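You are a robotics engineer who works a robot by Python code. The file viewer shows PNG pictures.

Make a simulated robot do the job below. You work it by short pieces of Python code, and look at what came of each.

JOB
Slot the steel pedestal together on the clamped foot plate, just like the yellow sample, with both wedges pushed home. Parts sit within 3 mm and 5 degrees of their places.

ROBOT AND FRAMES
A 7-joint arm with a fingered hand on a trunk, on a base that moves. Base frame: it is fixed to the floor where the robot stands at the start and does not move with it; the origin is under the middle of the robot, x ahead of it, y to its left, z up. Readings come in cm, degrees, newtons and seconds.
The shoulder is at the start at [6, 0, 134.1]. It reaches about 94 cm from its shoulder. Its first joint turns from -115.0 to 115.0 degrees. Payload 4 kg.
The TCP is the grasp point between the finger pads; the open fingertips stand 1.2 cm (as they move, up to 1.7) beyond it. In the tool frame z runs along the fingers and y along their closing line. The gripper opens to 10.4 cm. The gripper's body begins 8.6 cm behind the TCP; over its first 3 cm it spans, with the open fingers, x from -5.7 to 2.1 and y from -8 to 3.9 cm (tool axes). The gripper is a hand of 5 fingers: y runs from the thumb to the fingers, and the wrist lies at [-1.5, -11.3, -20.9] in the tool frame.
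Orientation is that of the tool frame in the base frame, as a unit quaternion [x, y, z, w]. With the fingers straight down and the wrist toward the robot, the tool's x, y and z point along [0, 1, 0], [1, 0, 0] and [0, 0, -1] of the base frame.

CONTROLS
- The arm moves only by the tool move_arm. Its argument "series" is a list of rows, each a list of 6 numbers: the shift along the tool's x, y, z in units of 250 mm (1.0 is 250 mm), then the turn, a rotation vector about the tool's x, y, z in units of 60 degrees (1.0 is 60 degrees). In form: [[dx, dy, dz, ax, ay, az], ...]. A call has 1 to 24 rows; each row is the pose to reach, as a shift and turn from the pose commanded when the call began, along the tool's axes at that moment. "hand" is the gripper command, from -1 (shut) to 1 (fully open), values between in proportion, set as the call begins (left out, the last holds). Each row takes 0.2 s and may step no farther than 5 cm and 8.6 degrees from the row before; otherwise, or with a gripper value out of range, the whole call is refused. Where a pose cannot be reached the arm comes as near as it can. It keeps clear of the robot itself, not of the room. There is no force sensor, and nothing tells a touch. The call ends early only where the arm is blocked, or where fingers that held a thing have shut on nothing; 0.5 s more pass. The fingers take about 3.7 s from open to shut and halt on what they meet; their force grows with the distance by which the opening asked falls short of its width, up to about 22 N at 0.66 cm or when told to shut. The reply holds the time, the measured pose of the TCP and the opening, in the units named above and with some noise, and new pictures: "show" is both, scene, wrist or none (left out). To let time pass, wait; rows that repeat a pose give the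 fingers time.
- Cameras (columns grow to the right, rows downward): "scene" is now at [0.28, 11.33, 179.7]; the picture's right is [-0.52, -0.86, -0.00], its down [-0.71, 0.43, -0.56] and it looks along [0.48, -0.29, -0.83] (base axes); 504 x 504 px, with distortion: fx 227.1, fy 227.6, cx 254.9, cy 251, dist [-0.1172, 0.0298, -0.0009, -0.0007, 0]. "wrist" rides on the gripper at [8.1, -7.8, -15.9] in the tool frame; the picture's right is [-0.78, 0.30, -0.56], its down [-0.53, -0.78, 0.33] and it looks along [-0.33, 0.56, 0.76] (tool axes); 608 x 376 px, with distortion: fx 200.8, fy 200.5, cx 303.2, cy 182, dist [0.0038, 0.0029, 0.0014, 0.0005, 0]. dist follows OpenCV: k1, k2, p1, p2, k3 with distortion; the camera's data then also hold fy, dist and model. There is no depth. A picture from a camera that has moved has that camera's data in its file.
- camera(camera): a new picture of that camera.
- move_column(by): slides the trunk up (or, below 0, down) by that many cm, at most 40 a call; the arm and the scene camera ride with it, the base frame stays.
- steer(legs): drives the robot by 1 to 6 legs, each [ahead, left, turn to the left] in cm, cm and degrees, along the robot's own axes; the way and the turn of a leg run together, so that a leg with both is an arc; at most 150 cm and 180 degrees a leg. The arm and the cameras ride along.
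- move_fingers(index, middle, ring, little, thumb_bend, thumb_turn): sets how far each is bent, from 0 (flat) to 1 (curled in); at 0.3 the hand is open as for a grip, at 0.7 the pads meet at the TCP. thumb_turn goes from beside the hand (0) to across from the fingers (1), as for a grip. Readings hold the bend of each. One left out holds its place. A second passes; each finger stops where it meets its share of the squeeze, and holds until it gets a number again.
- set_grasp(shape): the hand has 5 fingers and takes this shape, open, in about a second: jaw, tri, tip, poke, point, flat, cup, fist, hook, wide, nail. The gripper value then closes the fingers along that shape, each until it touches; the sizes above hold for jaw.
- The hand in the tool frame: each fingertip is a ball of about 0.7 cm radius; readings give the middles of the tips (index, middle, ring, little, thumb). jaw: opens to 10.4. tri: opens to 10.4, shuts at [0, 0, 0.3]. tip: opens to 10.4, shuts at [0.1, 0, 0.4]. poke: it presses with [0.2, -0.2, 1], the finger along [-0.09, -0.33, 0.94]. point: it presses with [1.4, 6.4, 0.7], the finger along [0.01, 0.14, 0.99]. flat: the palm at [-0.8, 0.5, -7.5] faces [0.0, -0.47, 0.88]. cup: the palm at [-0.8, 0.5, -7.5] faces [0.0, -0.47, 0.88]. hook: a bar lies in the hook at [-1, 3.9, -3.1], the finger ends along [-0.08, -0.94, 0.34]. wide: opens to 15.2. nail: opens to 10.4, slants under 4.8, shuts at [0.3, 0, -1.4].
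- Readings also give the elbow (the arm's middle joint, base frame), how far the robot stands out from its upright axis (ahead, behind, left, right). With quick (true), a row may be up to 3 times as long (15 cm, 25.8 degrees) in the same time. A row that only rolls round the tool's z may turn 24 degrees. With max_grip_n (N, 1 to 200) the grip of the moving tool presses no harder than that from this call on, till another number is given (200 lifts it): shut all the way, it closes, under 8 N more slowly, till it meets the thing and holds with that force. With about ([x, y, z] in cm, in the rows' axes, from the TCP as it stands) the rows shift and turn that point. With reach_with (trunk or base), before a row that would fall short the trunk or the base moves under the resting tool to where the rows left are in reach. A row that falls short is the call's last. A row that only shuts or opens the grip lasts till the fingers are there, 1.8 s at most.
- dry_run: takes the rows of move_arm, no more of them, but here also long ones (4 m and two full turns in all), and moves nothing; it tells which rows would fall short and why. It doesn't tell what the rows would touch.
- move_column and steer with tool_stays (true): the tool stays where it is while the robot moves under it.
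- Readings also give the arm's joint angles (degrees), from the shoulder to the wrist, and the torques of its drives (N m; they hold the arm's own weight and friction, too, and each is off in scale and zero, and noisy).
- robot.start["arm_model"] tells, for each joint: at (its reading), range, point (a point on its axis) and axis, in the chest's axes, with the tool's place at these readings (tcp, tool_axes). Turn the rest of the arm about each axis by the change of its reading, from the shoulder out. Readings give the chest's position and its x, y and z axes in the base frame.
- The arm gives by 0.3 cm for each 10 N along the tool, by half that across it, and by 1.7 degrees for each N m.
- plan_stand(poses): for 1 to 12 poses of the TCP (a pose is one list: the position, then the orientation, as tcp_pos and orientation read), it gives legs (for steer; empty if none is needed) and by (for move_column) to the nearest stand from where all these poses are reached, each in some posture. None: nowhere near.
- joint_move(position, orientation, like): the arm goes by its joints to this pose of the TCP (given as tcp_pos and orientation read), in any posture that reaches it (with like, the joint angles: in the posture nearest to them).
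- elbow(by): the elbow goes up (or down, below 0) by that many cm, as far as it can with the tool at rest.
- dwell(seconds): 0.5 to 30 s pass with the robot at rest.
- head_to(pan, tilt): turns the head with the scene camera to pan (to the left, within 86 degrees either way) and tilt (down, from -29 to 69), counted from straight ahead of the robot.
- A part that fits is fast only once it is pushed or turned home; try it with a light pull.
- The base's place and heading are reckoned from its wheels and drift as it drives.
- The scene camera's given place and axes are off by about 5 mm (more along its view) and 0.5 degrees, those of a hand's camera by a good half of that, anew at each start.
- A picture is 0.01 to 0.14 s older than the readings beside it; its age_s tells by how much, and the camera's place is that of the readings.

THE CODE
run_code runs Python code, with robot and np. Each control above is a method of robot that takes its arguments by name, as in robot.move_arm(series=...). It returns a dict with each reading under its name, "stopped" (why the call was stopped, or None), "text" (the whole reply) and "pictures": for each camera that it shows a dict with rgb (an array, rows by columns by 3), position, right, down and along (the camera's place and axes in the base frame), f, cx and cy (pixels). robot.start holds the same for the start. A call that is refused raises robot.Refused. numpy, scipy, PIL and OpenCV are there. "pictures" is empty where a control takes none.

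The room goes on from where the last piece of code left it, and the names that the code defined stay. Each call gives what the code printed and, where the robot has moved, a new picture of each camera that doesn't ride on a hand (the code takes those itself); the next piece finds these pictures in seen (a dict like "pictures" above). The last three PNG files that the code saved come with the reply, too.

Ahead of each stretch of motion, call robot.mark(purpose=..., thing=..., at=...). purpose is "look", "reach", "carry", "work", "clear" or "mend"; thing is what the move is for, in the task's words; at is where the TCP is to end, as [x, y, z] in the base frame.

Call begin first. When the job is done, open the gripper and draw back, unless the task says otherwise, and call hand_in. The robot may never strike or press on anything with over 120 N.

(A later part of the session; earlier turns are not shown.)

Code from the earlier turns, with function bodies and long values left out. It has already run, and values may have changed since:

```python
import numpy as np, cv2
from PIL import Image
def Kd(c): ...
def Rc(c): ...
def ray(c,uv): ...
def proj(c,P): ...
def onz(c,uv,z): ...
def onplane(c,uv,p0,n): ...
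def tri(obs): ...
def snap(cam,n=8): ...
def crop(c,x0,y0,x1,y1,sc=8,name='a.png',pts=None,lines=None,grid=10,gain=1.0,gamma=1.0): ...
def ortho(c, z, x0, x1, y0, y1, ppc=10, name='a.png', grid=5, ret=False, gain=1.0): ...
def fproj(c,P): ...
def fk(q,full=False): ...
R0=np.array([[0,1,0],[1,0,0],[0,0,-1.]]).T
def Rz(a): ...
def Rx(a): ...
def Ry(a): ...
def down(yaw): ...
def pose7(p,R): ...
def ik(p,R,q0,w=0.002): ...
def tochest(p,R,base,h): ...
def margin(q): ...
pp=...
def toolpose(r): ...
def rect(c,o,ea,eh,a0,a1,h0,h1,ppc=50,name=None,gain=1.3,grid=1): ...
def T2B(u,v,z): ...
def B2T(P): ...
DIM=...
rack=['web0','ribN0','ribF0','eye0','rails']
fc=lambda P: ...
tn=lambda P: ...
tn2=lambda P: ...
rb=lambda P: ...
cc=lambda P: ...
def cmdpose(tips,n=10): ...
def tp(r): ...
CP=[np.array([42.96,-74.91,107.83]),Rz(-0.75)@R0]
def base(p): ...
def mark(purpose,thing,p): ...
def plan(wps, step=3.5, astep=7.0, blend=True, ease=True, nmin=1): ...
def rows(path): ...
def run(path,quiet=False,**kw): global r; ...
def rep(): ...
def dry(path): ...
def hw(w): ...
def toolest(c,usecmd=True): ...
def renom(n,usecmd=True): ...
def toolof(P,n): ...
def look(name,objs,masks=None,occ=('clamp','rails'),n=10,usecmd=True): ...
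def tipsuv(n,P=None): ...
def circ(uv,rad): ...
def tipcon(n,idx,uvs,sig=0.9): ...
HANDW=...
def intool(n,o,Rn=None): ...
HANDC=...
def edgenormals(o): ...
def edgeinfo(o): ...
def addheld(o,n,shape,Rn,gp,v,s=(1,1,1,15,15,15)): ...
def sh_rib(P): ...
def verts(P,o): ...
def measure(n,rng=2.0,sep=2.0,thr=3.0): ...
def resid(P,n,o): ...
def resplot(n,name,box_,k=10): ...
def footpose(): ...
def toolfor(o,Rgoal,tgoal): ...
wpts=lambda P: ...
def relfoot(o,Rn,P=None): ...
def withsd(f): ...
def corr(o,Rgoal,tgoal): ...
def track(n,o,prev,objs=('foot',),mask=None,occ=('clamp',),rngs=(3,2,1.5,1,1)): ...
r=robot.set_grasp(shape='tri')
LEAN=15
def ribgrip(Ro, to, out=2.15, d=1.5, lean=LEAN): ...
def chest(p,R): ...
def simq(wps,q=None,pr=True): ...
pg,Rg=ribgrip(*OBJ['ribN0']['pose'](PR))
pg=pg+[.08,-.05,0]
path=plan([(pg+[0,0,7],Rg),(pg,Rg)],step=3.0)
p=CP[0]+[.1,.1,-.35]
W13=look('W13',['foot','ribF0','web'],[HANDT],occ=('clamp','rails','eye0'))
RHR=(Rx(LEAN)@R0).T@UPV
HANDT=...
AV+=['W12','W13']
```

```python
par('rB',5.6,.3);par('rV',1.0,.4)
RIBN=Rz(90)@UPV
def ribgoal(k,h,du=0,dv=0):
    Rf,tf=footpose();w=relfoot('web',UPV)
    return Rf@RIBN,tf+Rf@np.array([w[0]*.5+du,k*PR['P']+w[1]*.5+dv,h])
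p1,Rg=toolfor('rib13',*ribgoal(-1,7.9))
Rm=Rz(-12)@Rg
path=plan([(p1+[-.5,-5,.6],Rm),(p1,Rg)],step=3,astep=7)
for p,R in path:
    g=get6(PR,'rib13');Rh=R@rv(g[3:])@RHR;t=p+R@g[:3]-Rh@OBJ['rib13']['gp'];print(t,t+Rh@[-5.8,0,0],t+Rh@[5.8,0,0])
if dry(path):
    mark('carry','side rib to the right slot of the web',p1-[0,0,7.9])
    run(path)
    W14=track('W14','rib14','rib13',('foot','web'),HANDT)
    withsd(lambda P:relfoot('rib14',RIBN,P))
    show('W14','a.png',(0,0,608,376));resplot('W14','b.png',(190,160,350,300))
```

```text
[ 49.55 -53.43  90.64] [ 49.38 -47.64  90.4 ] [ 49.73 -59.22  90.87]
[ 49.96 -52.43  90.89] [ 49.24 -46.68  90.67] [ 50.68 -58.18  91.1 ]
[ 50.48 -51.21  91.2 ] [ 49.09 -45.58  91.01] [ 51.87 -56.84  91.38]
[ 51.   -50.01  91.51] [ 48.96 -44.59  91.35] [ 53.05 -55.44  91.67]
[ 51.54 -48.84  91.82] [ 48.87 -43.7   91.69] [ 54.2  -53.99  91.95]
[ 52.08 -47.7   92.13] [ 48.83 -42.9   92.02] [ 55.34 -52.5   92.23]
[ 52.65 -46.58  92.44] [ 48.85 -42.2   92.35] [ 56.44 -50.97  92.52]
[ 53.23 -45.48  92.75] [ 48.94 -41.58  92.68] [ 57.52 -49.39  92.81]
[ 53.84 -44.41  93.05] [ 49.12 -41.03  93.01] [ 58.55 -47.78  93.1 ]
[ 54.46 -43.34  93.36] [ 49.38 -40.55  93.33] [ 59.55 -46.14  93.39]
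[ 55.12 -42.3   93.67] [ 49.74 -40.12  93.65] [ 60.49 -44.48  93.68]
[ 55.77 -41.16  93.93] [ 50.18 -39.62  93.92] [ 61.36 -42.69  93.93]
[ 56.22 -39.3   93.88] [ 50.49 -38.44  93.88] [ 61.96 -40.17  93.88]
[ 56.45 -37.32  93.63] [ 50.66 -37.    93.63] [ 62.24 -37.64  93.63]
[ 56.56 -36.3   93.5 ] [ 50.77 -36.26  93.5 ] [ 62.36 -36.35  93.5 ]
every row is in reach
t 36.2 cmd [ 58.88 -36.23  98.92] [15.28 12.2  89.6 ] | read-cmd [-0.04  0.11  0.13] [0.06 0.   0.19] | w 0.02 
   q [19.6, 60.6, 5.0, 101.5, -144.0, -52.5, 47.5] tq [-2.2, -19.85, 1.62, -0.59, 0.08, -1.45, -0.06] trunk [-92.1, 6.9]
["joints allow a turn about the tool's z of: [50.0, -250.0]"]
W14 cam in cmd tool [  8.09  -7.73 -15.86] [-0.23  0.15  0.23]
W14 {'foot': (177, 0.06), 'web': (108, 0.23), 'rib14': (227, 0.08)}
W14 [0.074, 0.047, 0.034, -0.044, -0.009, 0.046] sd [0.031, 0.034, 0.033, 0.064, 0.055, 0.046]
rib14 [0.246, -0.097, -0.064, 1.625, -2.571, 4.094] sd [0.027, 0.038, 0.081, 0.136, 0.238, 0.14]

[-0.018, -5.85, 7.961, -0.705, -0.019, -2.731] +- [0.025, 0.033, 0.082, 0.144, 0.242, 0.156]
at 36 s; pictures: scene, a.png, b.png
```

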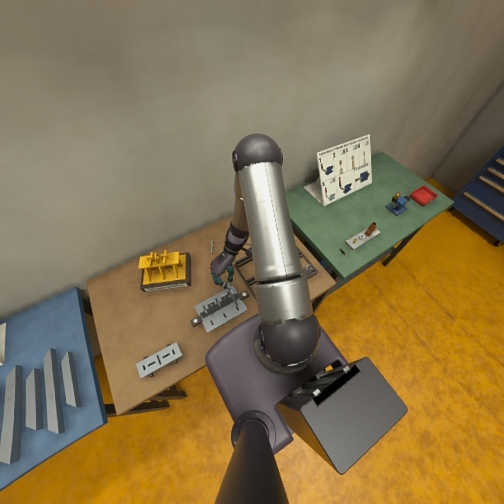

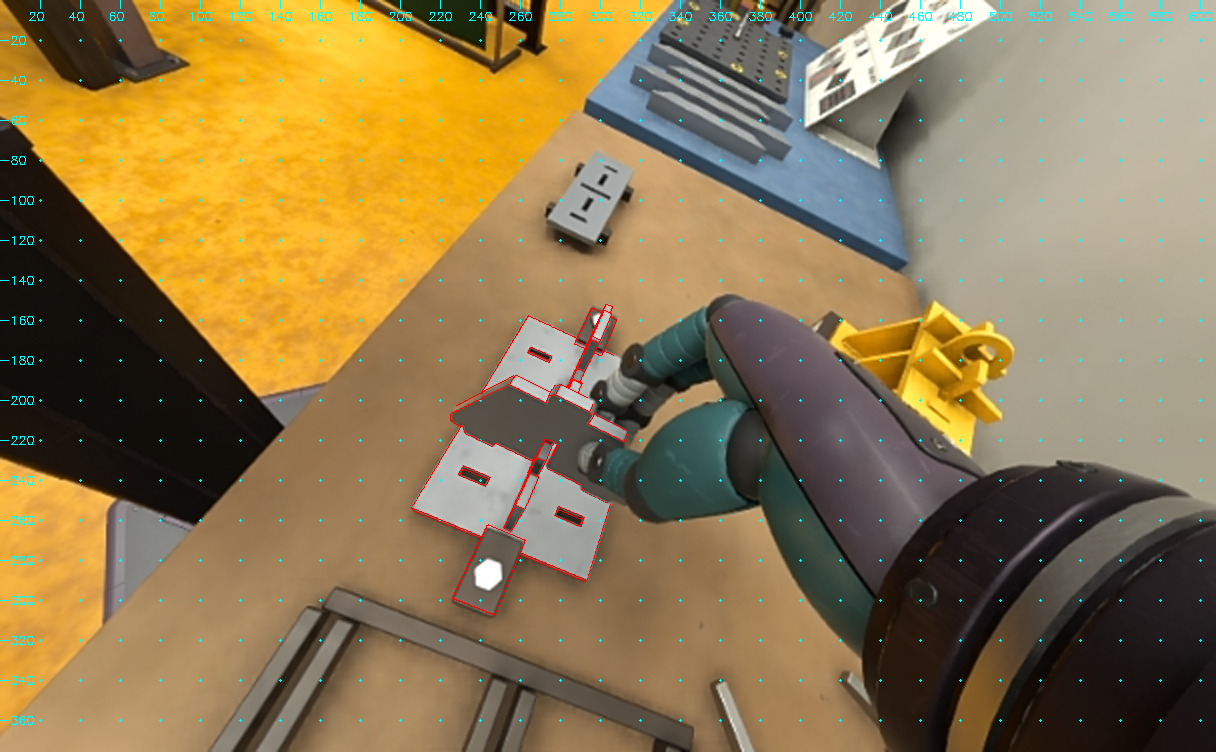

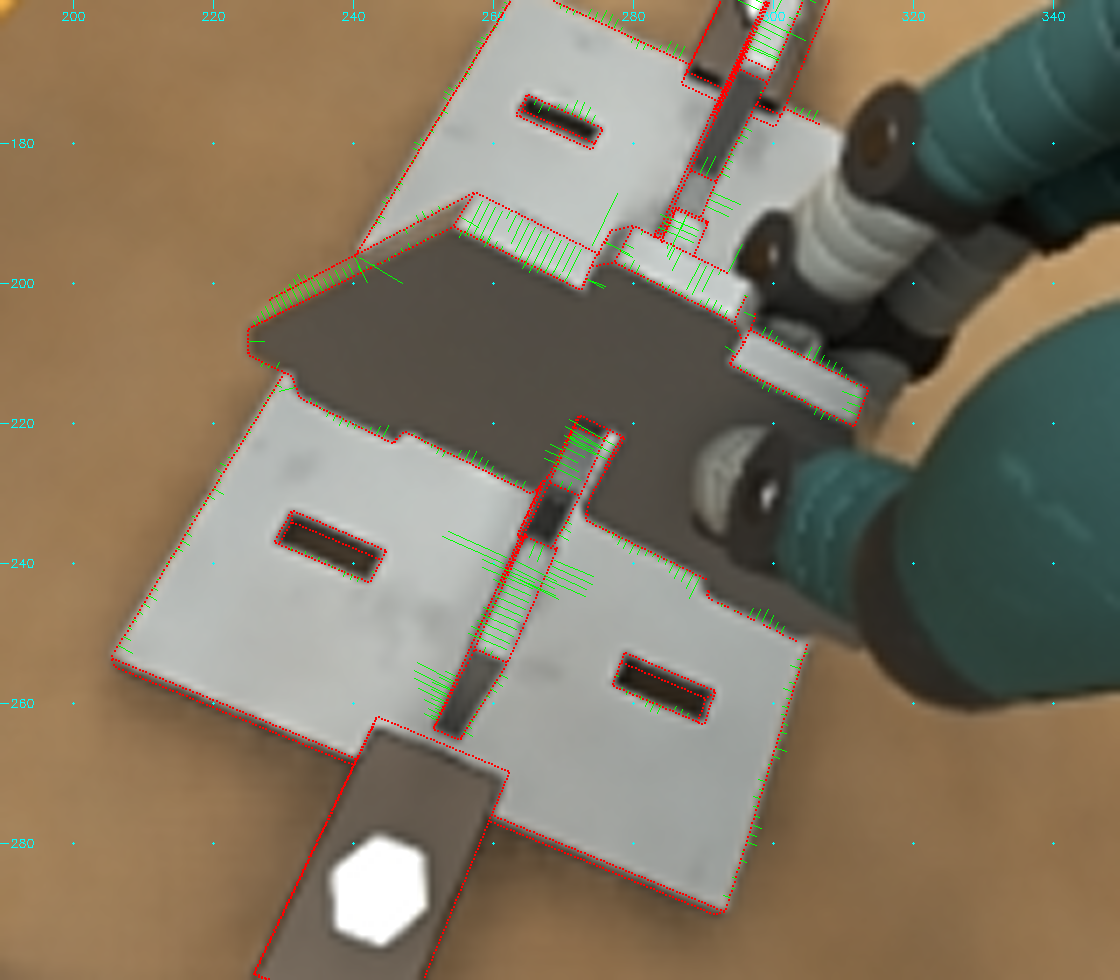

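```python
VIEW['W14']['objs'].append('cap0');PRI['rib14.y']=(-.12,.08)
AV+=['W14'];fit(AV,rngs=(1.2,1.0),quiet=True);pp('wrist','foot','rib14');pp('rB','rV','rsb','rsd','rst','rfl','rtb','td','tbc')
withsd(lambda P:relfoot('rib14',RIBN,P))
pa,Ra=corr('rib14',*ribgoal(-1,7.6))
path=[(pa,Ra)]+[(pa-[0,0,d],Ra) for d in(.5,1.3,2.2,3.0,3.5)]
run(path)
W15=track('W15','rib15','rib14',('foot','web'),HANDT)
withsd(lambda P:relfoot('rib15',RIBN,P))
resplot('W15','b.png',(190,160,350,300))
```

```text
wrist [-0.158, -0.109, -0.05, -0.196, 0.214, -0.126] sd [0.04, 0.046, 0.09, 0.072, 0.078, 0.075]
foot [56.604, -30.321, 85.612, 0.003, -0.001, -0.467] sd [0.055, 0.054, 0.092, 0.019, 0.02, 0.09]
rib14 [0.237, -0.099, -0.063, 1.685, -2.809, 4.21] sd [0.052, 0.045, 0.103, 0.15, 0.237, 0.171]

rB=5.609(0.035) rV=1.085(0.070) rsb=0.364(0.008) rsd=3.625(0.033) rst=0.498(0.095) rfl=0.996(0.298) rtb=0.999(0.100) td=0.719(0.024) tbc=0.144(0.141) 
[0.007, -5.854, 7.942, -0.723, -0.258, -2.924] +- [0.025, 0.034, 0.08, 0.151, 0.242, 0.158]
t 37.9 cmd [ 58.88 -36.3   95.07] [15.84 12.3  92.57] | read-cmd [-0.17  0.11  0.03] [ 0.14 -0.08  0.06] | w 0.02 
   q [16.6, 67.2, 1.7, 97.0, -141.4, -53.3, 42.5] tq [-2.18, -20.51, 1.56, -0.68, 0.15, -1.44, -0.05] trunk [-92.1, 6.9]
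["joints allow a turn about the tool's z of: [50.0, -250.0]"]
W15 cam in cmd tool [  8.21  -7.59 -15.83] [-0.14  0.01  0.14]
W15 {'foot': (205, 0.05), 'web': (355, 0.25), 'rib15': (229, 0.08)}
W15 [-0.033, -0.021, 0.014, -0.011, -0.063, -0.016] sd [0.018, 0.026, 0.026, 0.056, 0.038, 0.033]
rib15 [0.205, -0.041, 0.062, 1.867, -2.585, 4.352] sd [0.029, 0.044, 0.092, 0.151, 0.254, 0.137]

[-0.158, -5.949, 3.931, -0.239, 0.114, -0.137] +- [0.028, 0.036, 0.09, 0.156, 0.251, 0.154]
at 38 s; pictures: scene, b.png
```

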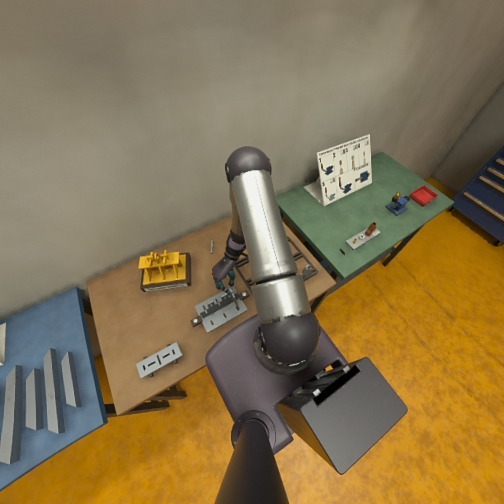

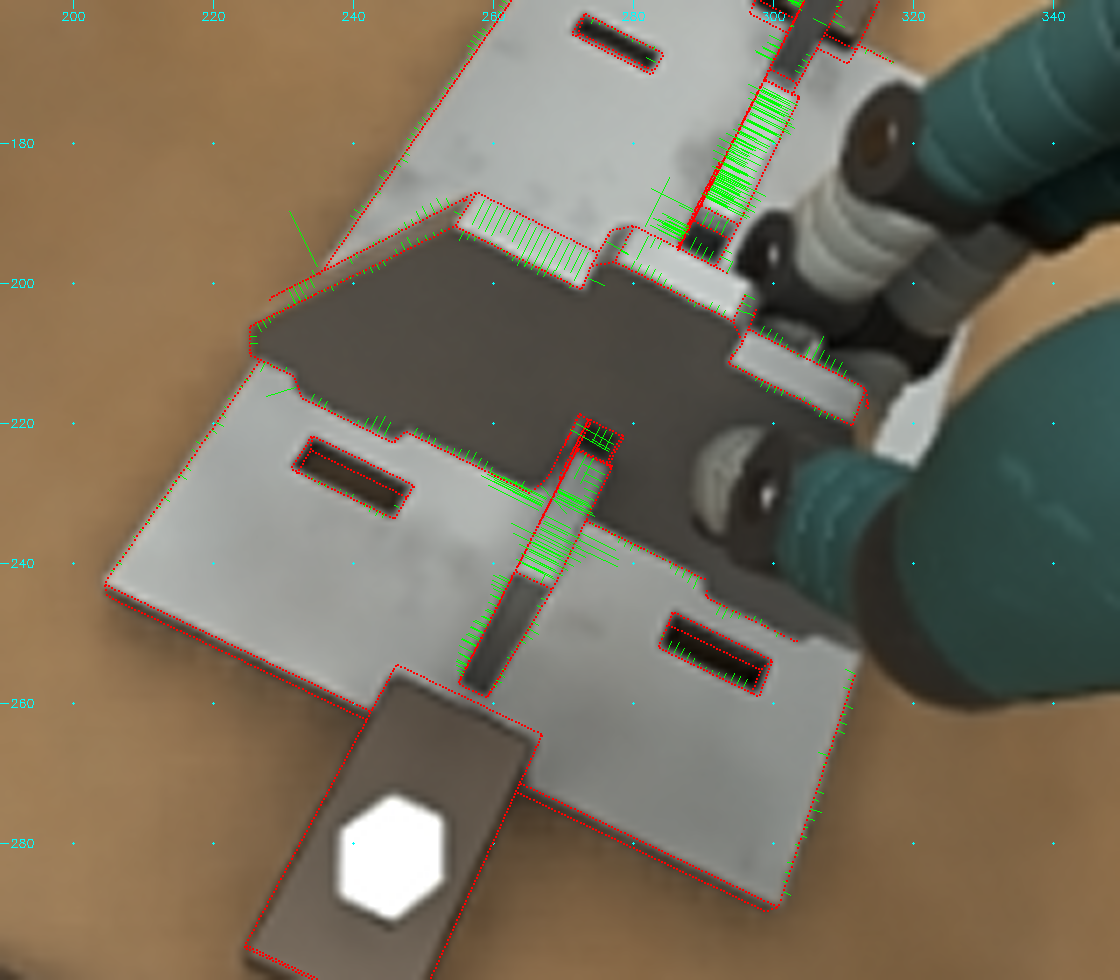

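```python
def track(n,o,prev,objs=('foot',),mask=None,occ=('clamp',),rngs=(3,2,1.5,1,1),s=(.05,.03,.03,2,2,5)):
    c=look(n,objs,[mask or HANDC],occ=occ);O=OBJ[prev]
    addheld(o,n,O['shape'],O['Rn'],O['gp'],get6(PR,prev),s)
    if 'bev' in O: OBJ[o]['bev']=O['bev']
    fit([n],[n,o],rngs=rngs);pp(n,o);print('tool-cmd',toolof(PR,n)[0]-CP[0],lg(toolof(PR,n)[1]@CP[1].T));return c
for k,s_ in zip('xyz',(.05,.03,.03)): PRI['rib15.'+k]=(PR['rib14.'+k],s_)
fit(['W15'],['W15','rib15'],rngs=(1,1));withsd(lambda P:relfoot('rib15',RIBN,P))
pa,Ra=corr('rib15',*ribgoal(-1,3.9))
path=[(pa,Ra)]+[(pa-[0,0,d],Ra) for d in(.3,.7,1.3,2.0,2.5,2.75)]
run(path)
W16=track('W16','rib16','rib15',('foot','web'),HANDT)
withsd(lambda P:relfoot('rib16',RIBN,P))
resplot('W16','b.png',(190,160,350,300))
```

```text
W15 {'foot': (205, 0.05), 'web': (352, 0.24), 'rib15': (232, 0.07)}
[-0.124, -5.99, 4.04, -0.088, -0.161, -0.261] +- [0.018, 0.017, 0.033, 0.094, 0.187, 0.137]
t 40.0 cmd [ 59.01 -36.3   92.17] [16.02 12.4  92.82] | read-cmd [-0.11  0.1   0.1 ] [ 0.06 -0.25 -0.09] | w 0.02 
   q [16.4, 71.8, 1.5, 93.9, -140.7, -52.3, 41.3] tq [-3.41, -20.83, 2.33, -0.26, 0.18, -1.7, 0.05] trunk [-92.1, 6.9]
["joints allow a turn about the tool's z of: [50.0, -240.0]"]
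W16 cam in cmd tool [  8.27  -7.69 -15.89] [ 0.06 -0.12  0.03]
W16 {'foot': (241, 0.06), 'web': (280, 0.16), 'rib16': (214, 0.06)}
W16 [-0.056, 0.003, -0.009, -0.063, -0.068, -0.125] sd [0.014, 0.021, 0.023, 0.043, 0.034, 0.035]
rib16 [0.295, -0.041, -0.07, 2.34, -3.131, 4.965] sd [0.012, 0.013, 0.026, 0.087, 0.172, 0.157]

tool-cmd [-0.1   0.04  0.04] [-0.04 -0.19 -0.17]
[-0.012, -6.041, 1.185, -0.872, -0.373, -0.578] +- [0.016, 0.02, 0.032, 0.1, 0.173, 0.161]
at 40 s; pictures: scene, b.png
```

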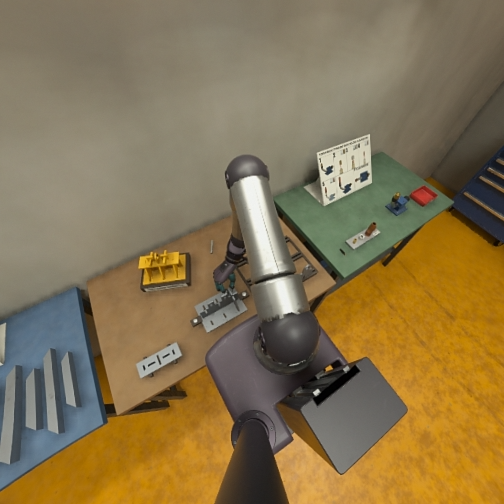

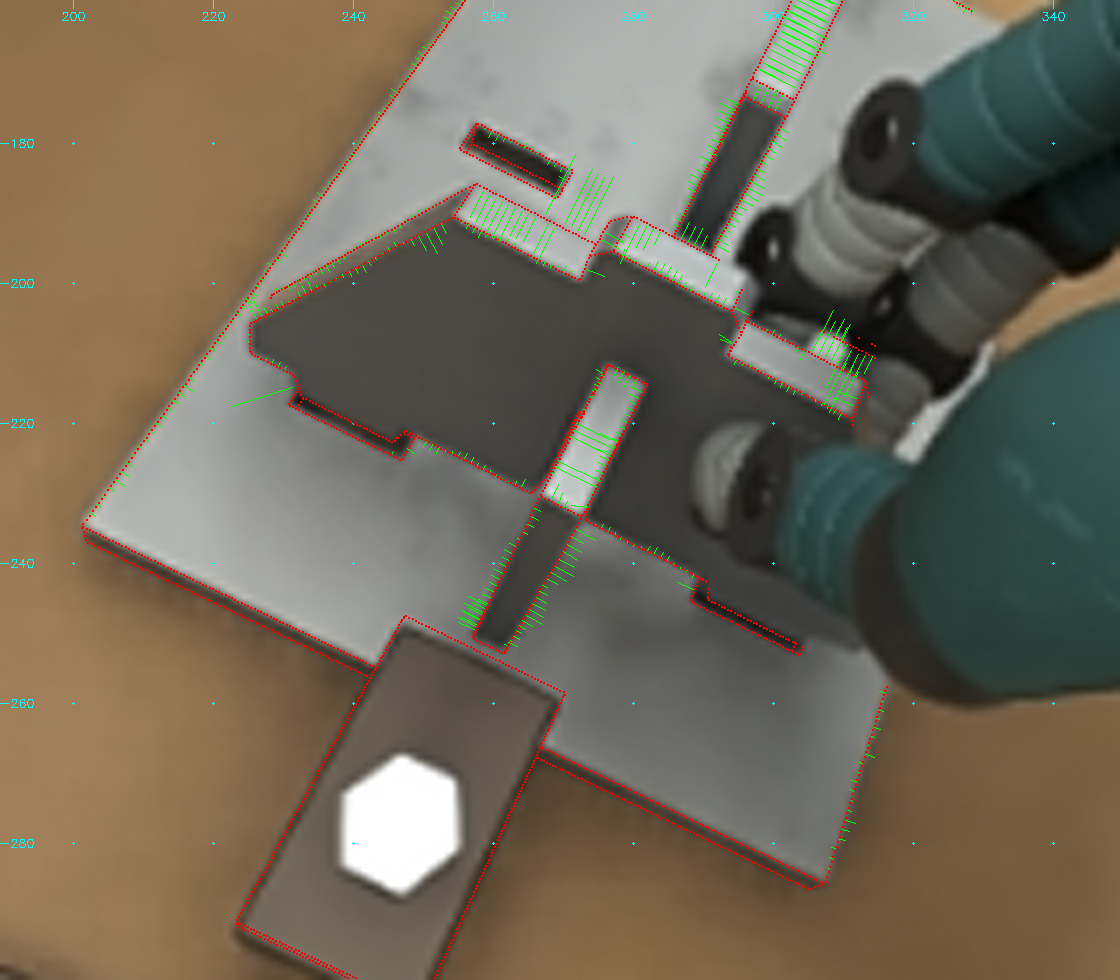

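```python
for W in(W13,W14,W15,W16): print(W['r']['fingertips'],W['r']['bend'],W['r']['time_s'])
def side(cs,box_,sc,name,gain=1.3):
    ims=[]
    for c in cs: crop(c,*box_,sc,name,gain=gain,grid=20);ims.append(np.array(Image.open(name)))
    Image.fromarray(np.hstack(ims)).save(name)
c=snap('wrist',4)
side([W15,W16,c],(270,165,345,250),6,'a.png')
```

```text
[[0.99, 0.76, 0.44], [-0.71, 0.64, 0.38], [-2.49, -0.5, -6.46], [-3.74, -0.57, -7.05], [0.06, -0.97, 0.35]] [0.7, 0.7, 1.0, 1.0, 0.69, 1.0] 31.9
[[0.99, 0.76, 0.44], [-0.63, 0.51, 0.39], [-2.54, -0.4, -6.5], [-3.74, -0.57, -7.05], [0.18, -0.89, 0.33]] [0.7, 0.7, 1.0, 1.0, 0.69, 1.0] 36.2
[[0.99, 0.76, 0.44], [-0.63, 0.51, 0.39], [-2.54, -0.4, -6.5], [-3.74, -0.57, -7.05], [0.18, -0.89, 0.33]] [0.7, 0.7, 1.0, 1.0, 0.69, 1.0] 37.9
[[0.99, 0.76, 0.44], [-0.95, 0.59, 0.43], [-2.54, -0.4, -6.5], [-3.74, -0.57, -7.05], [0.33, -0.77, 0.35]] [0.69, 0.7, 1.0, 1.0, 0.7, 1.0] 40.0
at 40 s; pictures: a.png
```

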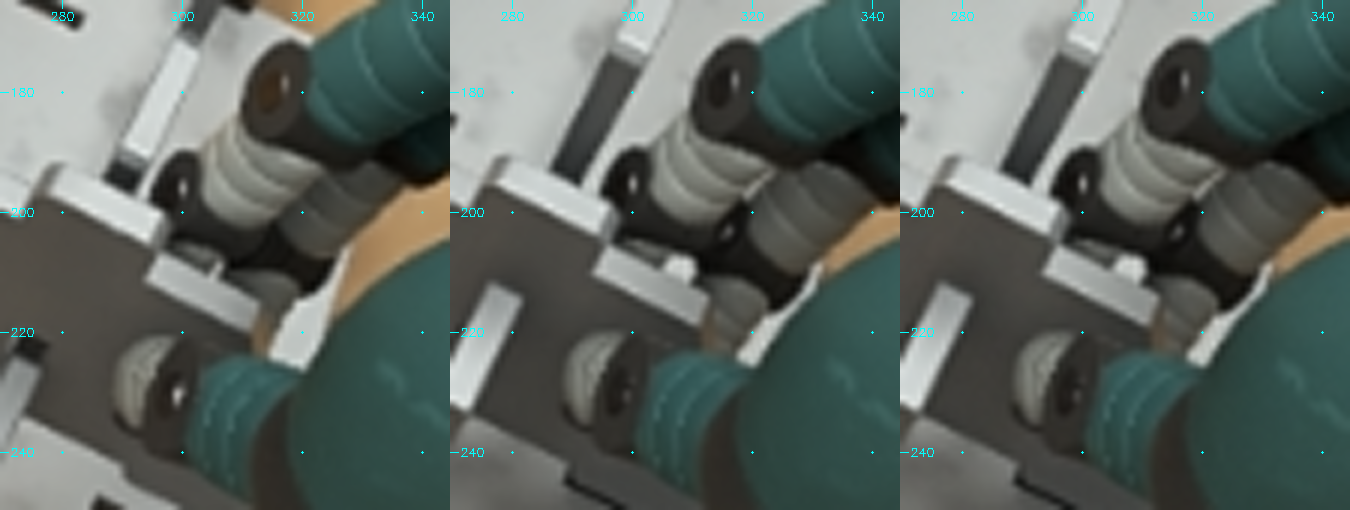

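```python
pa,Ra=corr('rib16',*ribgoal(-1,1.1))
path=[(pa,Ra)]+[(pa-[0,0,d],Ra) for d in(.15,.35,.6,.85)]
run(path)
W17=track('W17','rib17','rib16',('foot','web'),HANDT)
withsd(lambda P:relfoot('rib17',RIBN,P))
resplot('W17','b.png',(190,160,350,300));crop(W17,215,180,330,265,10,'a.png',gain=1.3)
```

```text
t 41.8 cmd [ 59.05 -36.3   91.22] [16.95 12.07 93.48] | read-cmd [-0.08  0.1   0.04] [ 0.02  0.04 -0.07] | w 0.02 
   q [17.1, 73.8, 2.1, 91.8, -141.9, -53.4, 41.5] tq [-2.59, -20.72, 1.15, -0.77, -0.07, -1.64, 0.06] trunk [-92.1, 6.9]
["joints allow a turn about the tool's z of: [50.0, -240.0]"]
W17 cam in cmd tool [  8.34  -7.78 -15.89] [-0.2   0.01 -0.21]
W17 {'foot': (263, 0.06), 'web': (278, 0.17), 'rib17': (200, 0.11)}
W17 [-0.064, -0.045, -0.028, 0.084, -0.032, -0.096] sd [0.013, 0.018, 0.021, 0.042, 0.032, 0.033]
rib17 [0.32, -0.02, -0.062, 3.059, -4.616, 5.023] sd [0.013, 0.014, 0.026, 0.1, 0.201, 0.193]

tool-cmd [-0.15  0.02  0.02] [ 0.15  0.05 -0.15]
[0.037, -6.043, 0.194, -0.461, -1.274, 0.126] +- [0.018, 0.02, 0.031, 0.126, 0.2, 0.189]
at 42 s; pictures: scene, b.png, a.png
```

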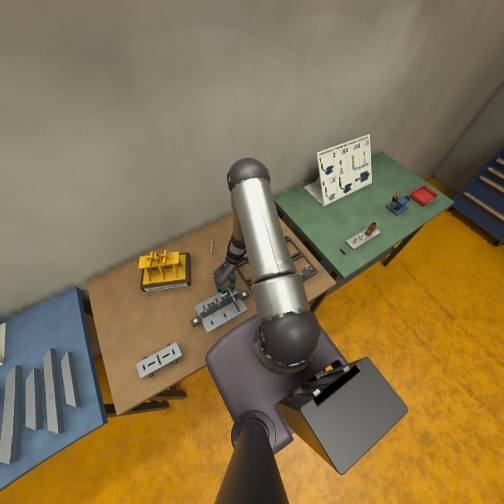

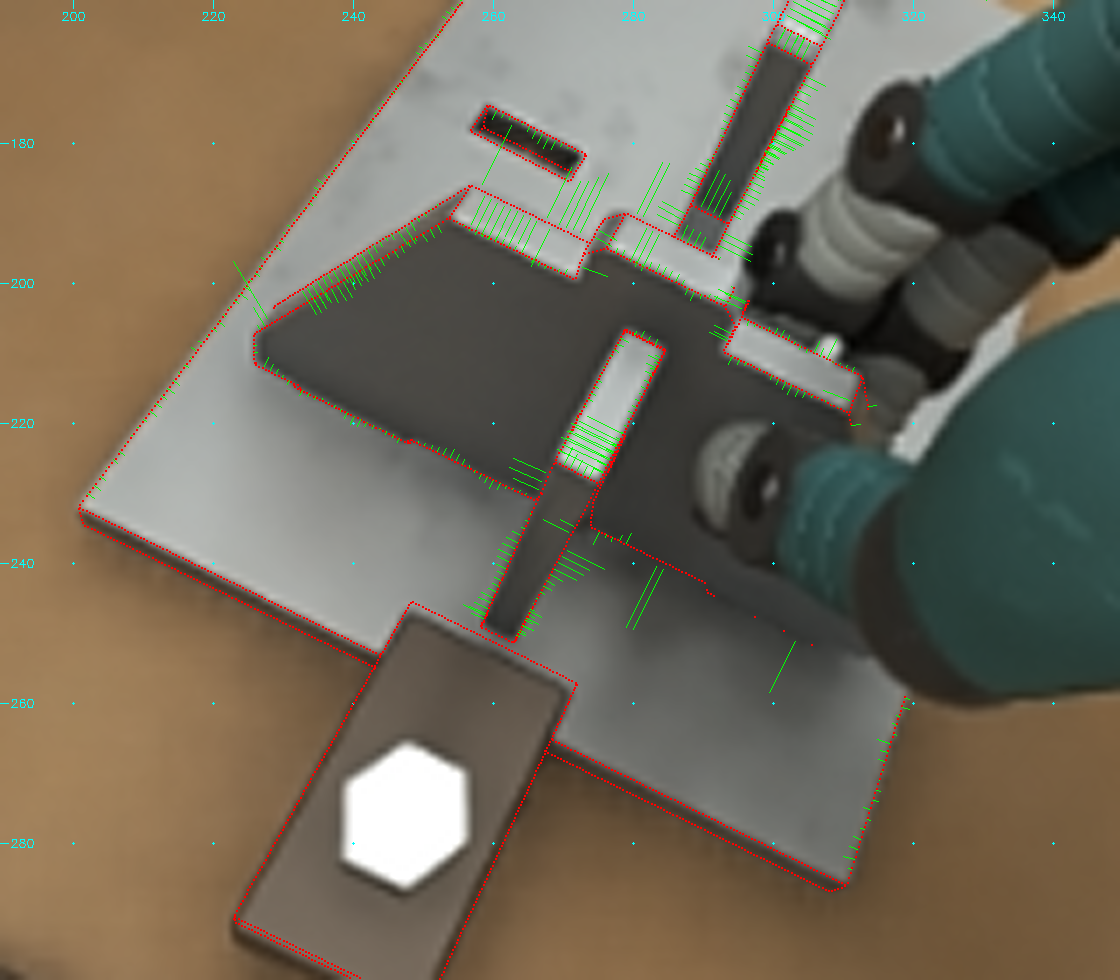

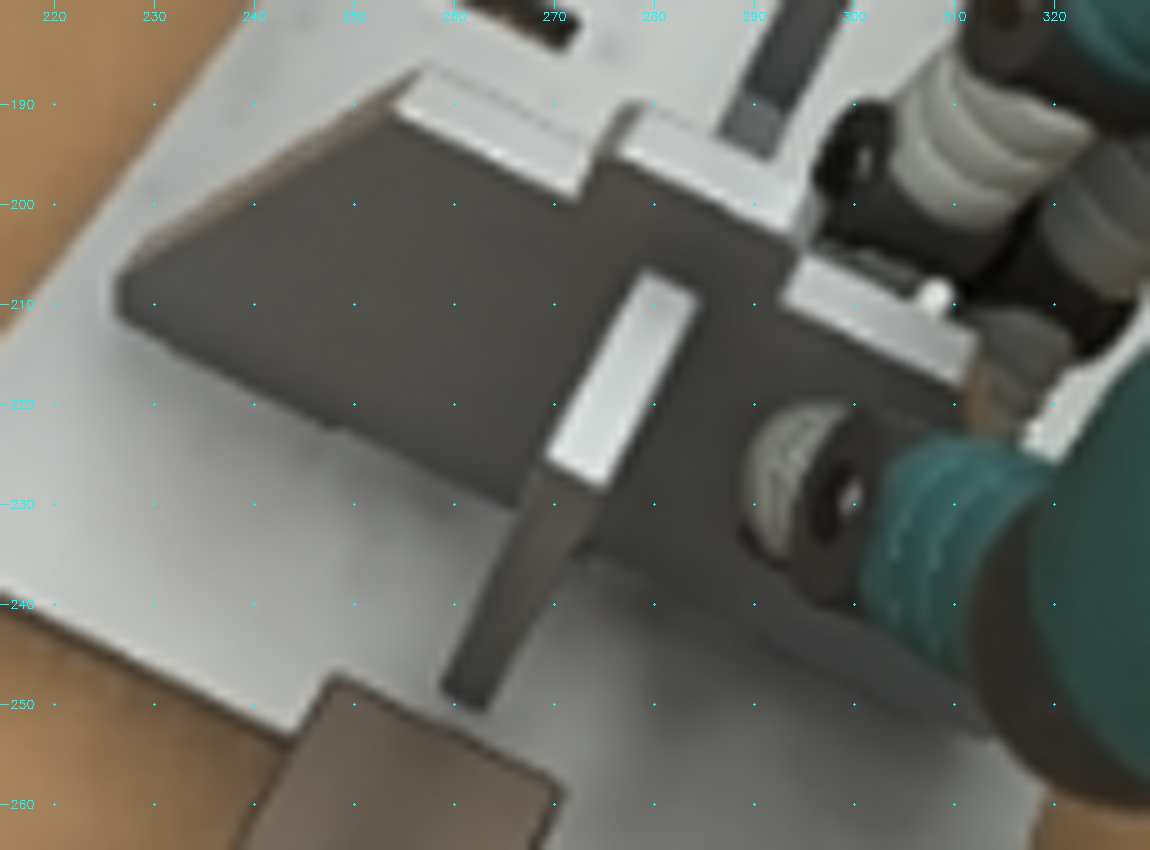

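```python
run([(CP[0]-[0,0,.2],CP[1]),(CP[0]-[0,0,.4],CP[1])])
W18=track('W18','rib18','rib17',('foot','web'),HANDT)
a=withsd(lambda P:relfoot('rib18',RIBN,P))
crop(W18,215,180,330,265,10,'a.png',gain=1.3)
assert a[2]<.12
mark('clear','right side rib',CP[0]+[2,0,8])
run([(CP[0]+[0,0,.1],CP[1])]*2,hand=hw(2.4));print(r['fingertips'])
```

```text
t 42.4 cmd [ 59.05 -36.3   90.82] [16.95 12.07 93.48] | read-cmd [-0.11  0.09  0.4 ] [ 0.24  0.03 -0.11] | w 0.02 
   q [17.0, 74.1, 2.1, 91.5, -141.8, -53.4, 41.5] tq [-3.09, -19.31, 1.02, -0.17, 0.0, -0.84, -0.09] trunk [-92.1, 6.9]
["joints allow a turn about the tool's z of: [50.0, -240.0]"]
W18 cam in cmd tool [  8.3   -7.74 -16.03] [-0.17  0.03 -0.2 ]
W18 {'foot': (269, 0.07), 'web': (304, 0.15), 'rib18': (213, 0.1)}
W18 [-0.044, -0.016, 0.044, 0.036, 0.006, -0.138] sd [0.012, 0.017, 0.02, 0.041, 0.031, 0.032]
rib18 [0.296, -0.009, -0.054, 3.181, -3.719, 4.915] sd [0.013, 0.014, 0.026, 0.1, 0.175, 0.188]

tool-cmd [-0.12  0.05  0.25] [ 0.16  0.08 -0.2 ]
[-0.003, -6.014, 0.04, -0.565, -0.349, 0.243] +- [0.016, 0.02, 0.03, 0.121, 0.175, 0.185]
t 43.8 cmd [ 59.05 -36.3   90.92] [16.95 12.07 93.48] | read-cmd [-0.15  0.04  0.03] [ 0.14  0.15 -0.09] | w 2.45 
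   q [17.0, 74.3, 2.0, 91.3, -141.8, -53.4, 41.5] tq [-2.91, -20.11, 1.55, -0.87, -0.07, -1.12, -0.11] trunk [-92.1, 6.9]
["joints allow a turn about the tool's z of: [50.0, -240.0]"]
[[0.91, 1.88, 0.45], [-0.73, 2.03, 0.4], [-2.51, -0.65, -5.64], [-3.68, -0.77, -6.27], [0.01, -1.93, 0.31]]
at 44 s; pictures: scene, a.png
```

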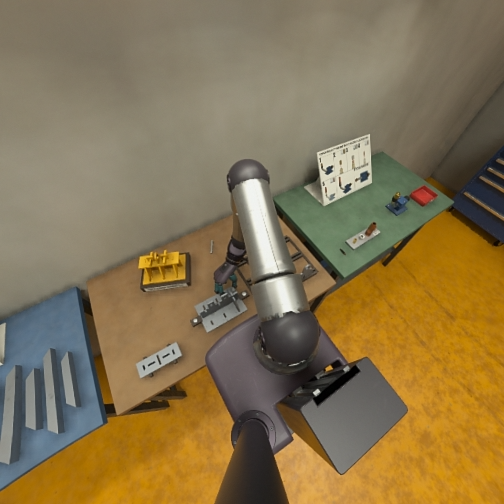

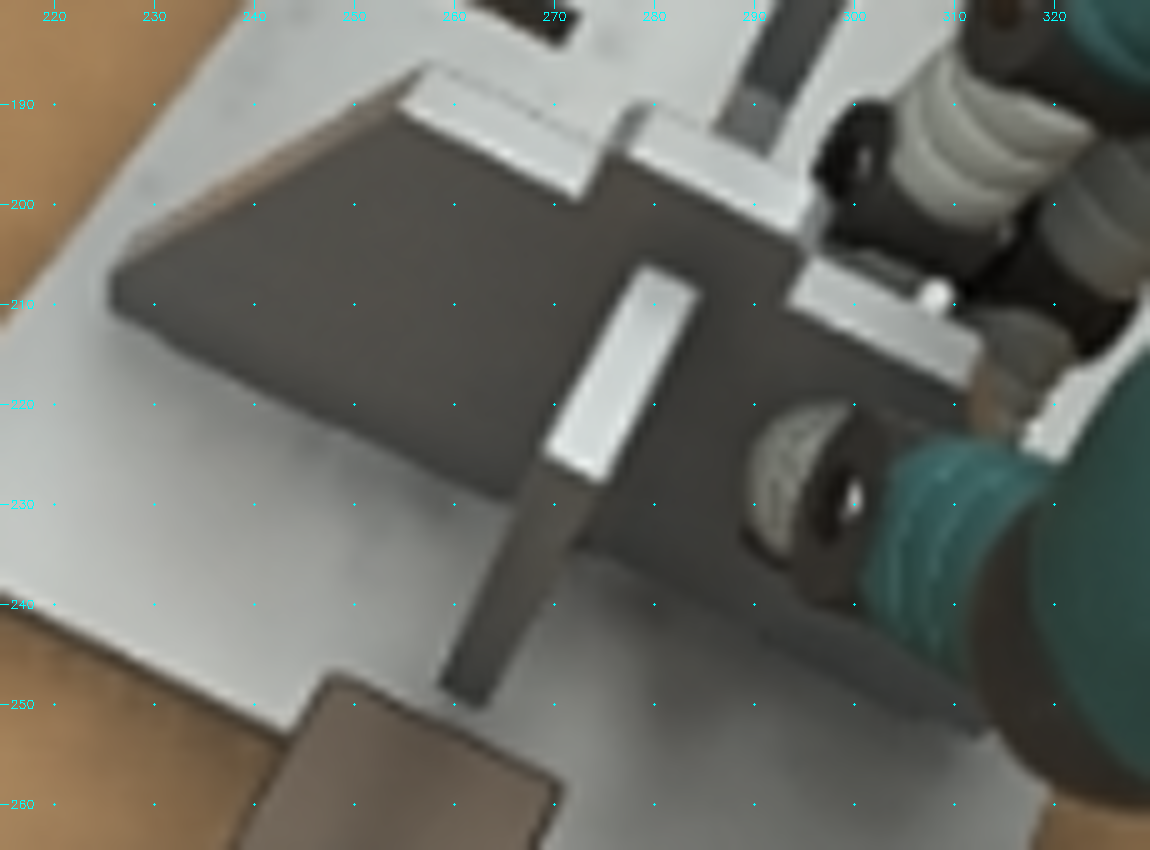

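```python
g=get6(PR,'foot');Rf,tf=footpose();t_=tf+Rf@[0,-PR['P'],0]
addobj('ribR',sh_rib,RIBN,[*t_,0,0,g[5]],[.1,.1,.3,1,1,1])
pg,Rg=ribgrip(*OBJ['ribF0']['pose'](PR),d=1.9);pg=pg+[.12,-.03,-.05]
up=CP[0]+[2.2,0,7]
path=plan([(up,CP[1]),(pg+[0,0,6],Rg),(pg,Rg)],step=3.0,astep=7.5)
print(len(path))
if dry(path):
    k=3;p0,Ra=CP
    run(path[:k],quiet=True) if False else None
    mark('reach','far side rib in the rack',pg)
    run(path);print(r['fingertips'],r['bend'])
    W19=look('W19',['foot','ribF0','web','ribR'],[HANDW],occ=('clamp','rails','eye0'))
    fit(['W19'],['W19'],rngs=(3,2,1.5,1));pp('W19')
    print(toolof(PR,'W19')[0]-CP[0],lg(toolof(PR,'W19')[1]@CP[1].T))
    t_,R_=intool('W19','ribF0');print('tips in rib frame',(np.array(r['fingertips'])-t_)@R_)
    show('W19','a.png',(0,0,608,376));show('W19','b.png',(200,150,380,290))
```

```text
19
every row is in reach
t 48.9 cmd [ 71.42 -63.71  90.95] [14.98 -0.08 -0.16] | read-cmd [-0.05  0.11 -0.04] [-0.04  0.12  0.33] | w 2.45 
   q [45.3, 75.0, 0.5, 82.4, -94.7, -34.7, 60.8] tq [-2.52, -23.13, 1.7, -2.5, 0.08, -0.66, -0.04] trunk [-92.1, 6.9]
["joints allow a turn about the tool's z of: [200.0, -100.0]"]
[[0.91, 1.88, 0.45], [-0.73, 2.03, 0.4], [-2.46, -0.67, -5.61], [-3.63, -0.86, -6.19], [0.01, -1.93, 0.31]] [0.61, 0.6, 0.95, 0.96, 0.61, 1.0]
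W19 cam in cmd tool [  8.22  -7.92 -15.76] [-0.13  0.14  0.39]
W19 {'ribF0': (181, 0.13)}
W19 [-0.006, -0.026, -0.067, -0.038, 0.007, 0.069] sd [0.038, 0.03, 0.061, 0.084, 0.091, 0.086]

[-0.06  0.07 -0.11] [-0.08  0.04  0.32]
tips in rib frame [[ 1.2   5.08 -1.93]
 [ 2.8   4.7  -2.09]
 [ 6.03 10.07  0.58]
 [ 7.31 10.32  0.77]
 [ 2.13  4.98  1.87]]
at 49 s; pictures: scene, a.png, b.png
```

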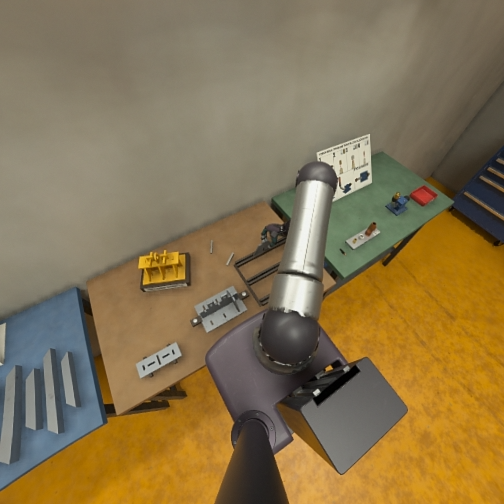

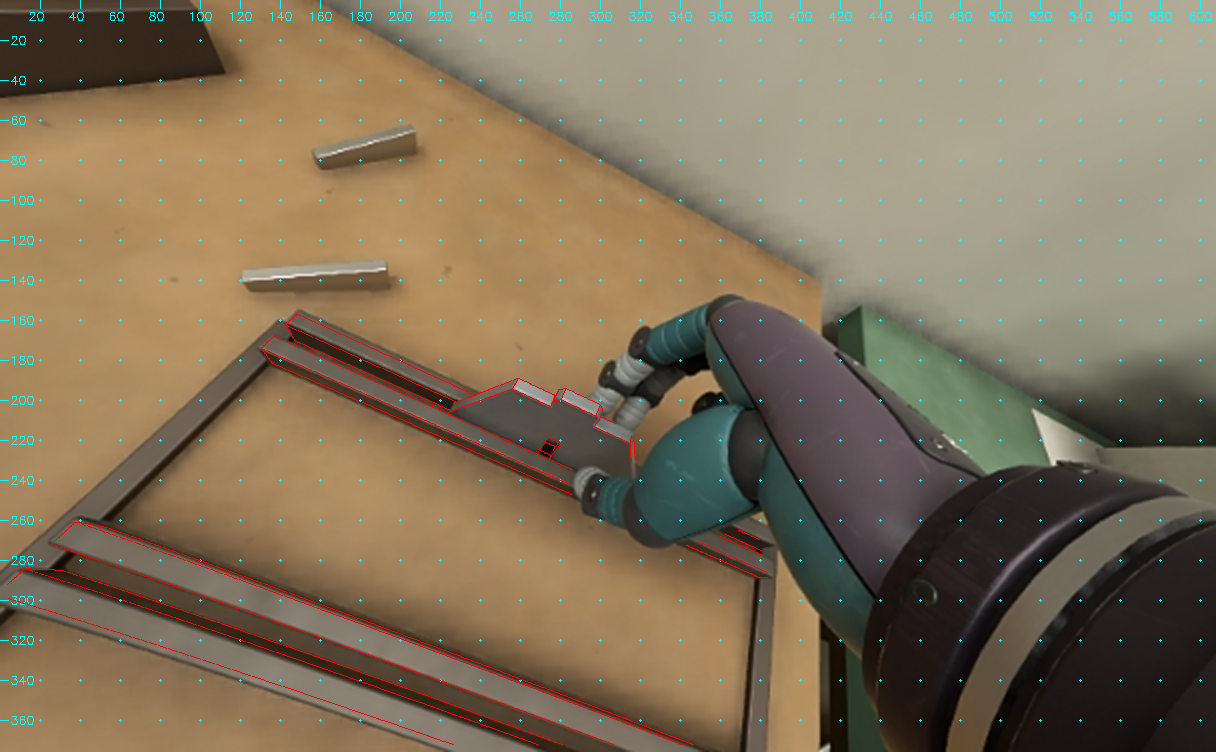

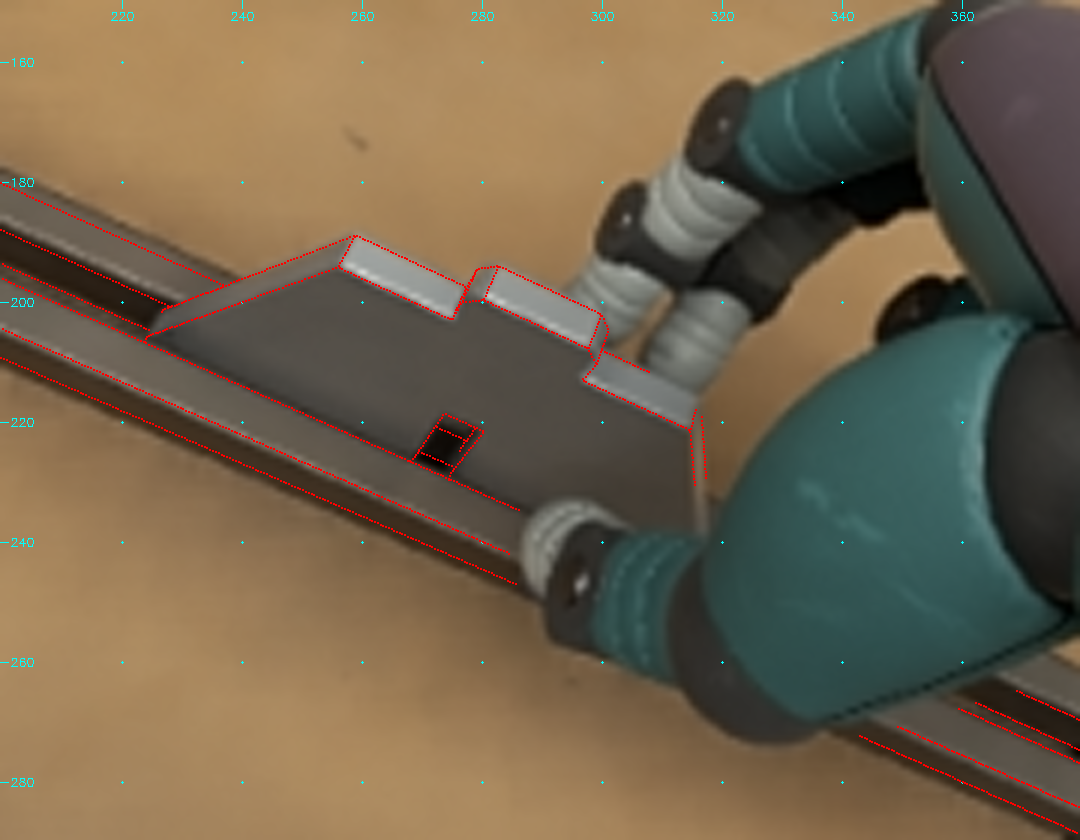

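```python
p=CP[0]+[0,-.15,0]
run([(p,CP[1])]*3,hand=-1);print(r['fingertips'],r['bend'])
mark('carry','side rib to the left slot of the web',[58.9,-24.3,91.0])
run(plan([(CP[0]+[0,0,5],CP[1])],step=1.2));print(r['fingertips'],r['bend'])
W20=look('W20',[],[HANDT],occ=())
addheld('rib20','W20',sh_rib,RHR,[2.15,5.0,0],[.1,-.08,.35,0,0,0],(.3,.08,.15,10,10,10))
fit(['W20'],['rib20'],rngs=(3,3,2,1.5,1));pp('rib20')
resplot('W20','a.png',(200,160,350,280))
```

```text
t 50.2 cmd [ 71.42 -63.86  90.95] [14.98 -0.08 -0.16] | read-cmd [-0.02 -0.04 -0.13] [-0.04  0.12  0.33] | w 0.01 
   q [45.2, 75.2, 0.4, 82.0, -95.0, -34.9, 61.2] tq [-3.05, -22.63, 1.5, -2.82, 0.06, -0.71, -0.17] trunk [-92.1, 6.9]
["joints allow a turn about the tool's z of: [200.0, -110.0]"]
[[0.93, 0.61, 0.37], [-0.9, 0.56, 0.36], [-2.46, -0.67, -5.61], [-3.63, -0.86, -6.19], [0.05, -1.07, 0.3]] [0.69, 0.7, 0.95, 0.97, 0.69, 1.0]
t 51.8 cmd [ 71.42 -63.86  95.95] [14.98 -0.08 -0.16] | read-cmd [-0.07  0.05 -0.12] [-0.3   0.07  0.23] | w 0.01 
   q [44.7, 67.5, -0.4, 87.2, -97.8, -35.6, 65.2] tq [-3.22, -24.52, 0.94, -3.27, 0.14, -1.24, 0.08] trunk [-92.1, 6.9]
["joints allow a turn about the tool's z of: [210.0, -300.0]"]
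[[1.06, 0.45, 0.41], [-0.7, 0.64, 0.44], [-2.52, -0.52, -6.52], [-3.66, -0.59, -7.07], [0.14, -0.92, 0.28]] [0.7, 0.7, 1.0, 1.0, 0.69, 1.0]
W20 cam in cmd tool [  8.22  -7.92 -15.77] [-0.11  0.07  0.41]
W20 {'rib20': (113, 0.48)}
rib20 [0.006, -0.112, 0.37, -0.073, -2.012, 0.767] sd [0.031, 0.04, 0.088, 0.232, 0.375, 0.308]
at 52 s; pictures: scene, a.png
```

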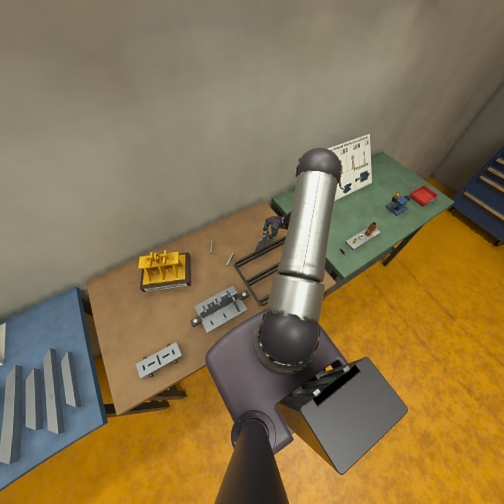

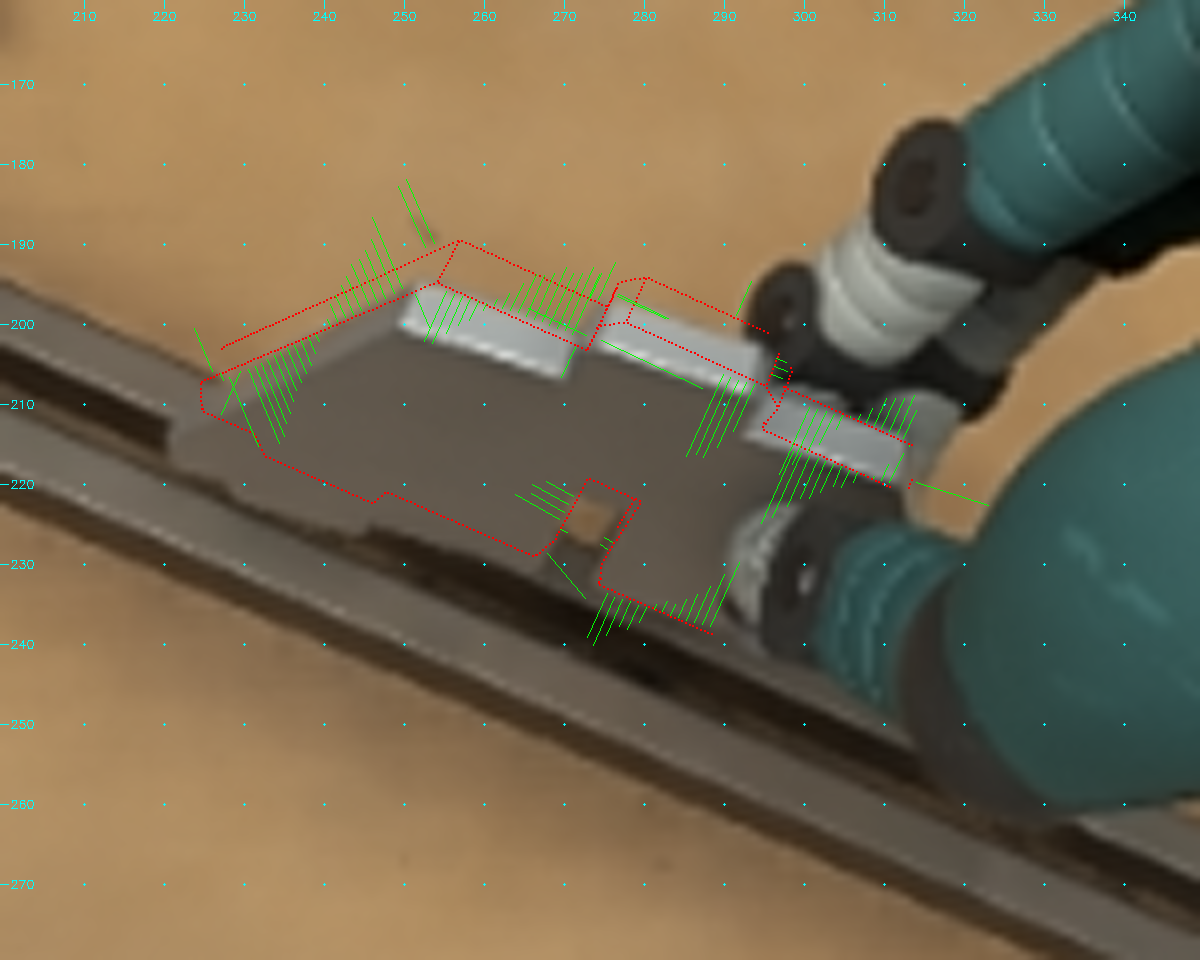

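```python
from scipy.ndimage import gaussian_filter
def coarse(n,o,sig=(.1,.1,.1,2,3,6),N=500,rounds=4):
    v=VIEW[n];c=camof(n);s=samples(n,1.0)[o];keys=[o+'.'+k for k in('x','y','z','rx','ry','rz')]
    R,t=OBJ[o]['pose'](PR);Vx=verts(PR,o);X=((Vx[s['e'][:,0]]*(1-s['s'][:,None])+Vx[s['e'][:,1]]*s['s'][:,None])-t)@R
    nr=np.c_[-s['t'][:,1],s['t'][:,0]];best=get6(PR,o);rs=np.random.RandomState(0);sig=np.array(sig,float)
    for it in range(rounds):
        b=[1.3,1,.8,.7][min(it,3)]
        G=[(gaussian_filter(v['ycc'][...,k],b,order=(0,1)),gaussian_filter(v['ycc'][...,k],b,order=(1,0))) for k in range(3)]
        def sc(g):
            for k,a in zip(keys,g): PR[k]=a
            R,t=OBJ[o]['pose'](PR);q=fproj(c,X@R.T+t);m=lambda I:map_coordinates(I,[q[:,1],q[:,0]],order=1)
            return np.mean(np.minimum(np.sqrt(sum((m(a)*nr[:,0]+m(b_)*nr[:,1])**2 for a,b_ in G)),12))
        C=[best]+[best+rs.randn(6)*sig for i in range(N)];S_=[sc(g) for g in C];best=C[int(np.argmax(S_))];sig=sig*.5
    print('coarse',best,sc(best))
coarse('W20','rib20');fit(['W20'],['rib20'],rngs=(2,1.5,1));pp('rib20')
resplot('W20','a.png',(200,160,350,280))
```

```text
coarse [ 0.08 -0.06  0.52  1.3  -2.87 -5.71] 10.054853096055941
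W20 {'rib20': (242, 0.1)}
rib20 [0.17, -0.146, 0.302, 0.916, -3.221, -5.994] sd [0.017, 0.025, 0.059, 0.103, 0.196, 0.144]
at 52 s; pictures: a.png
```

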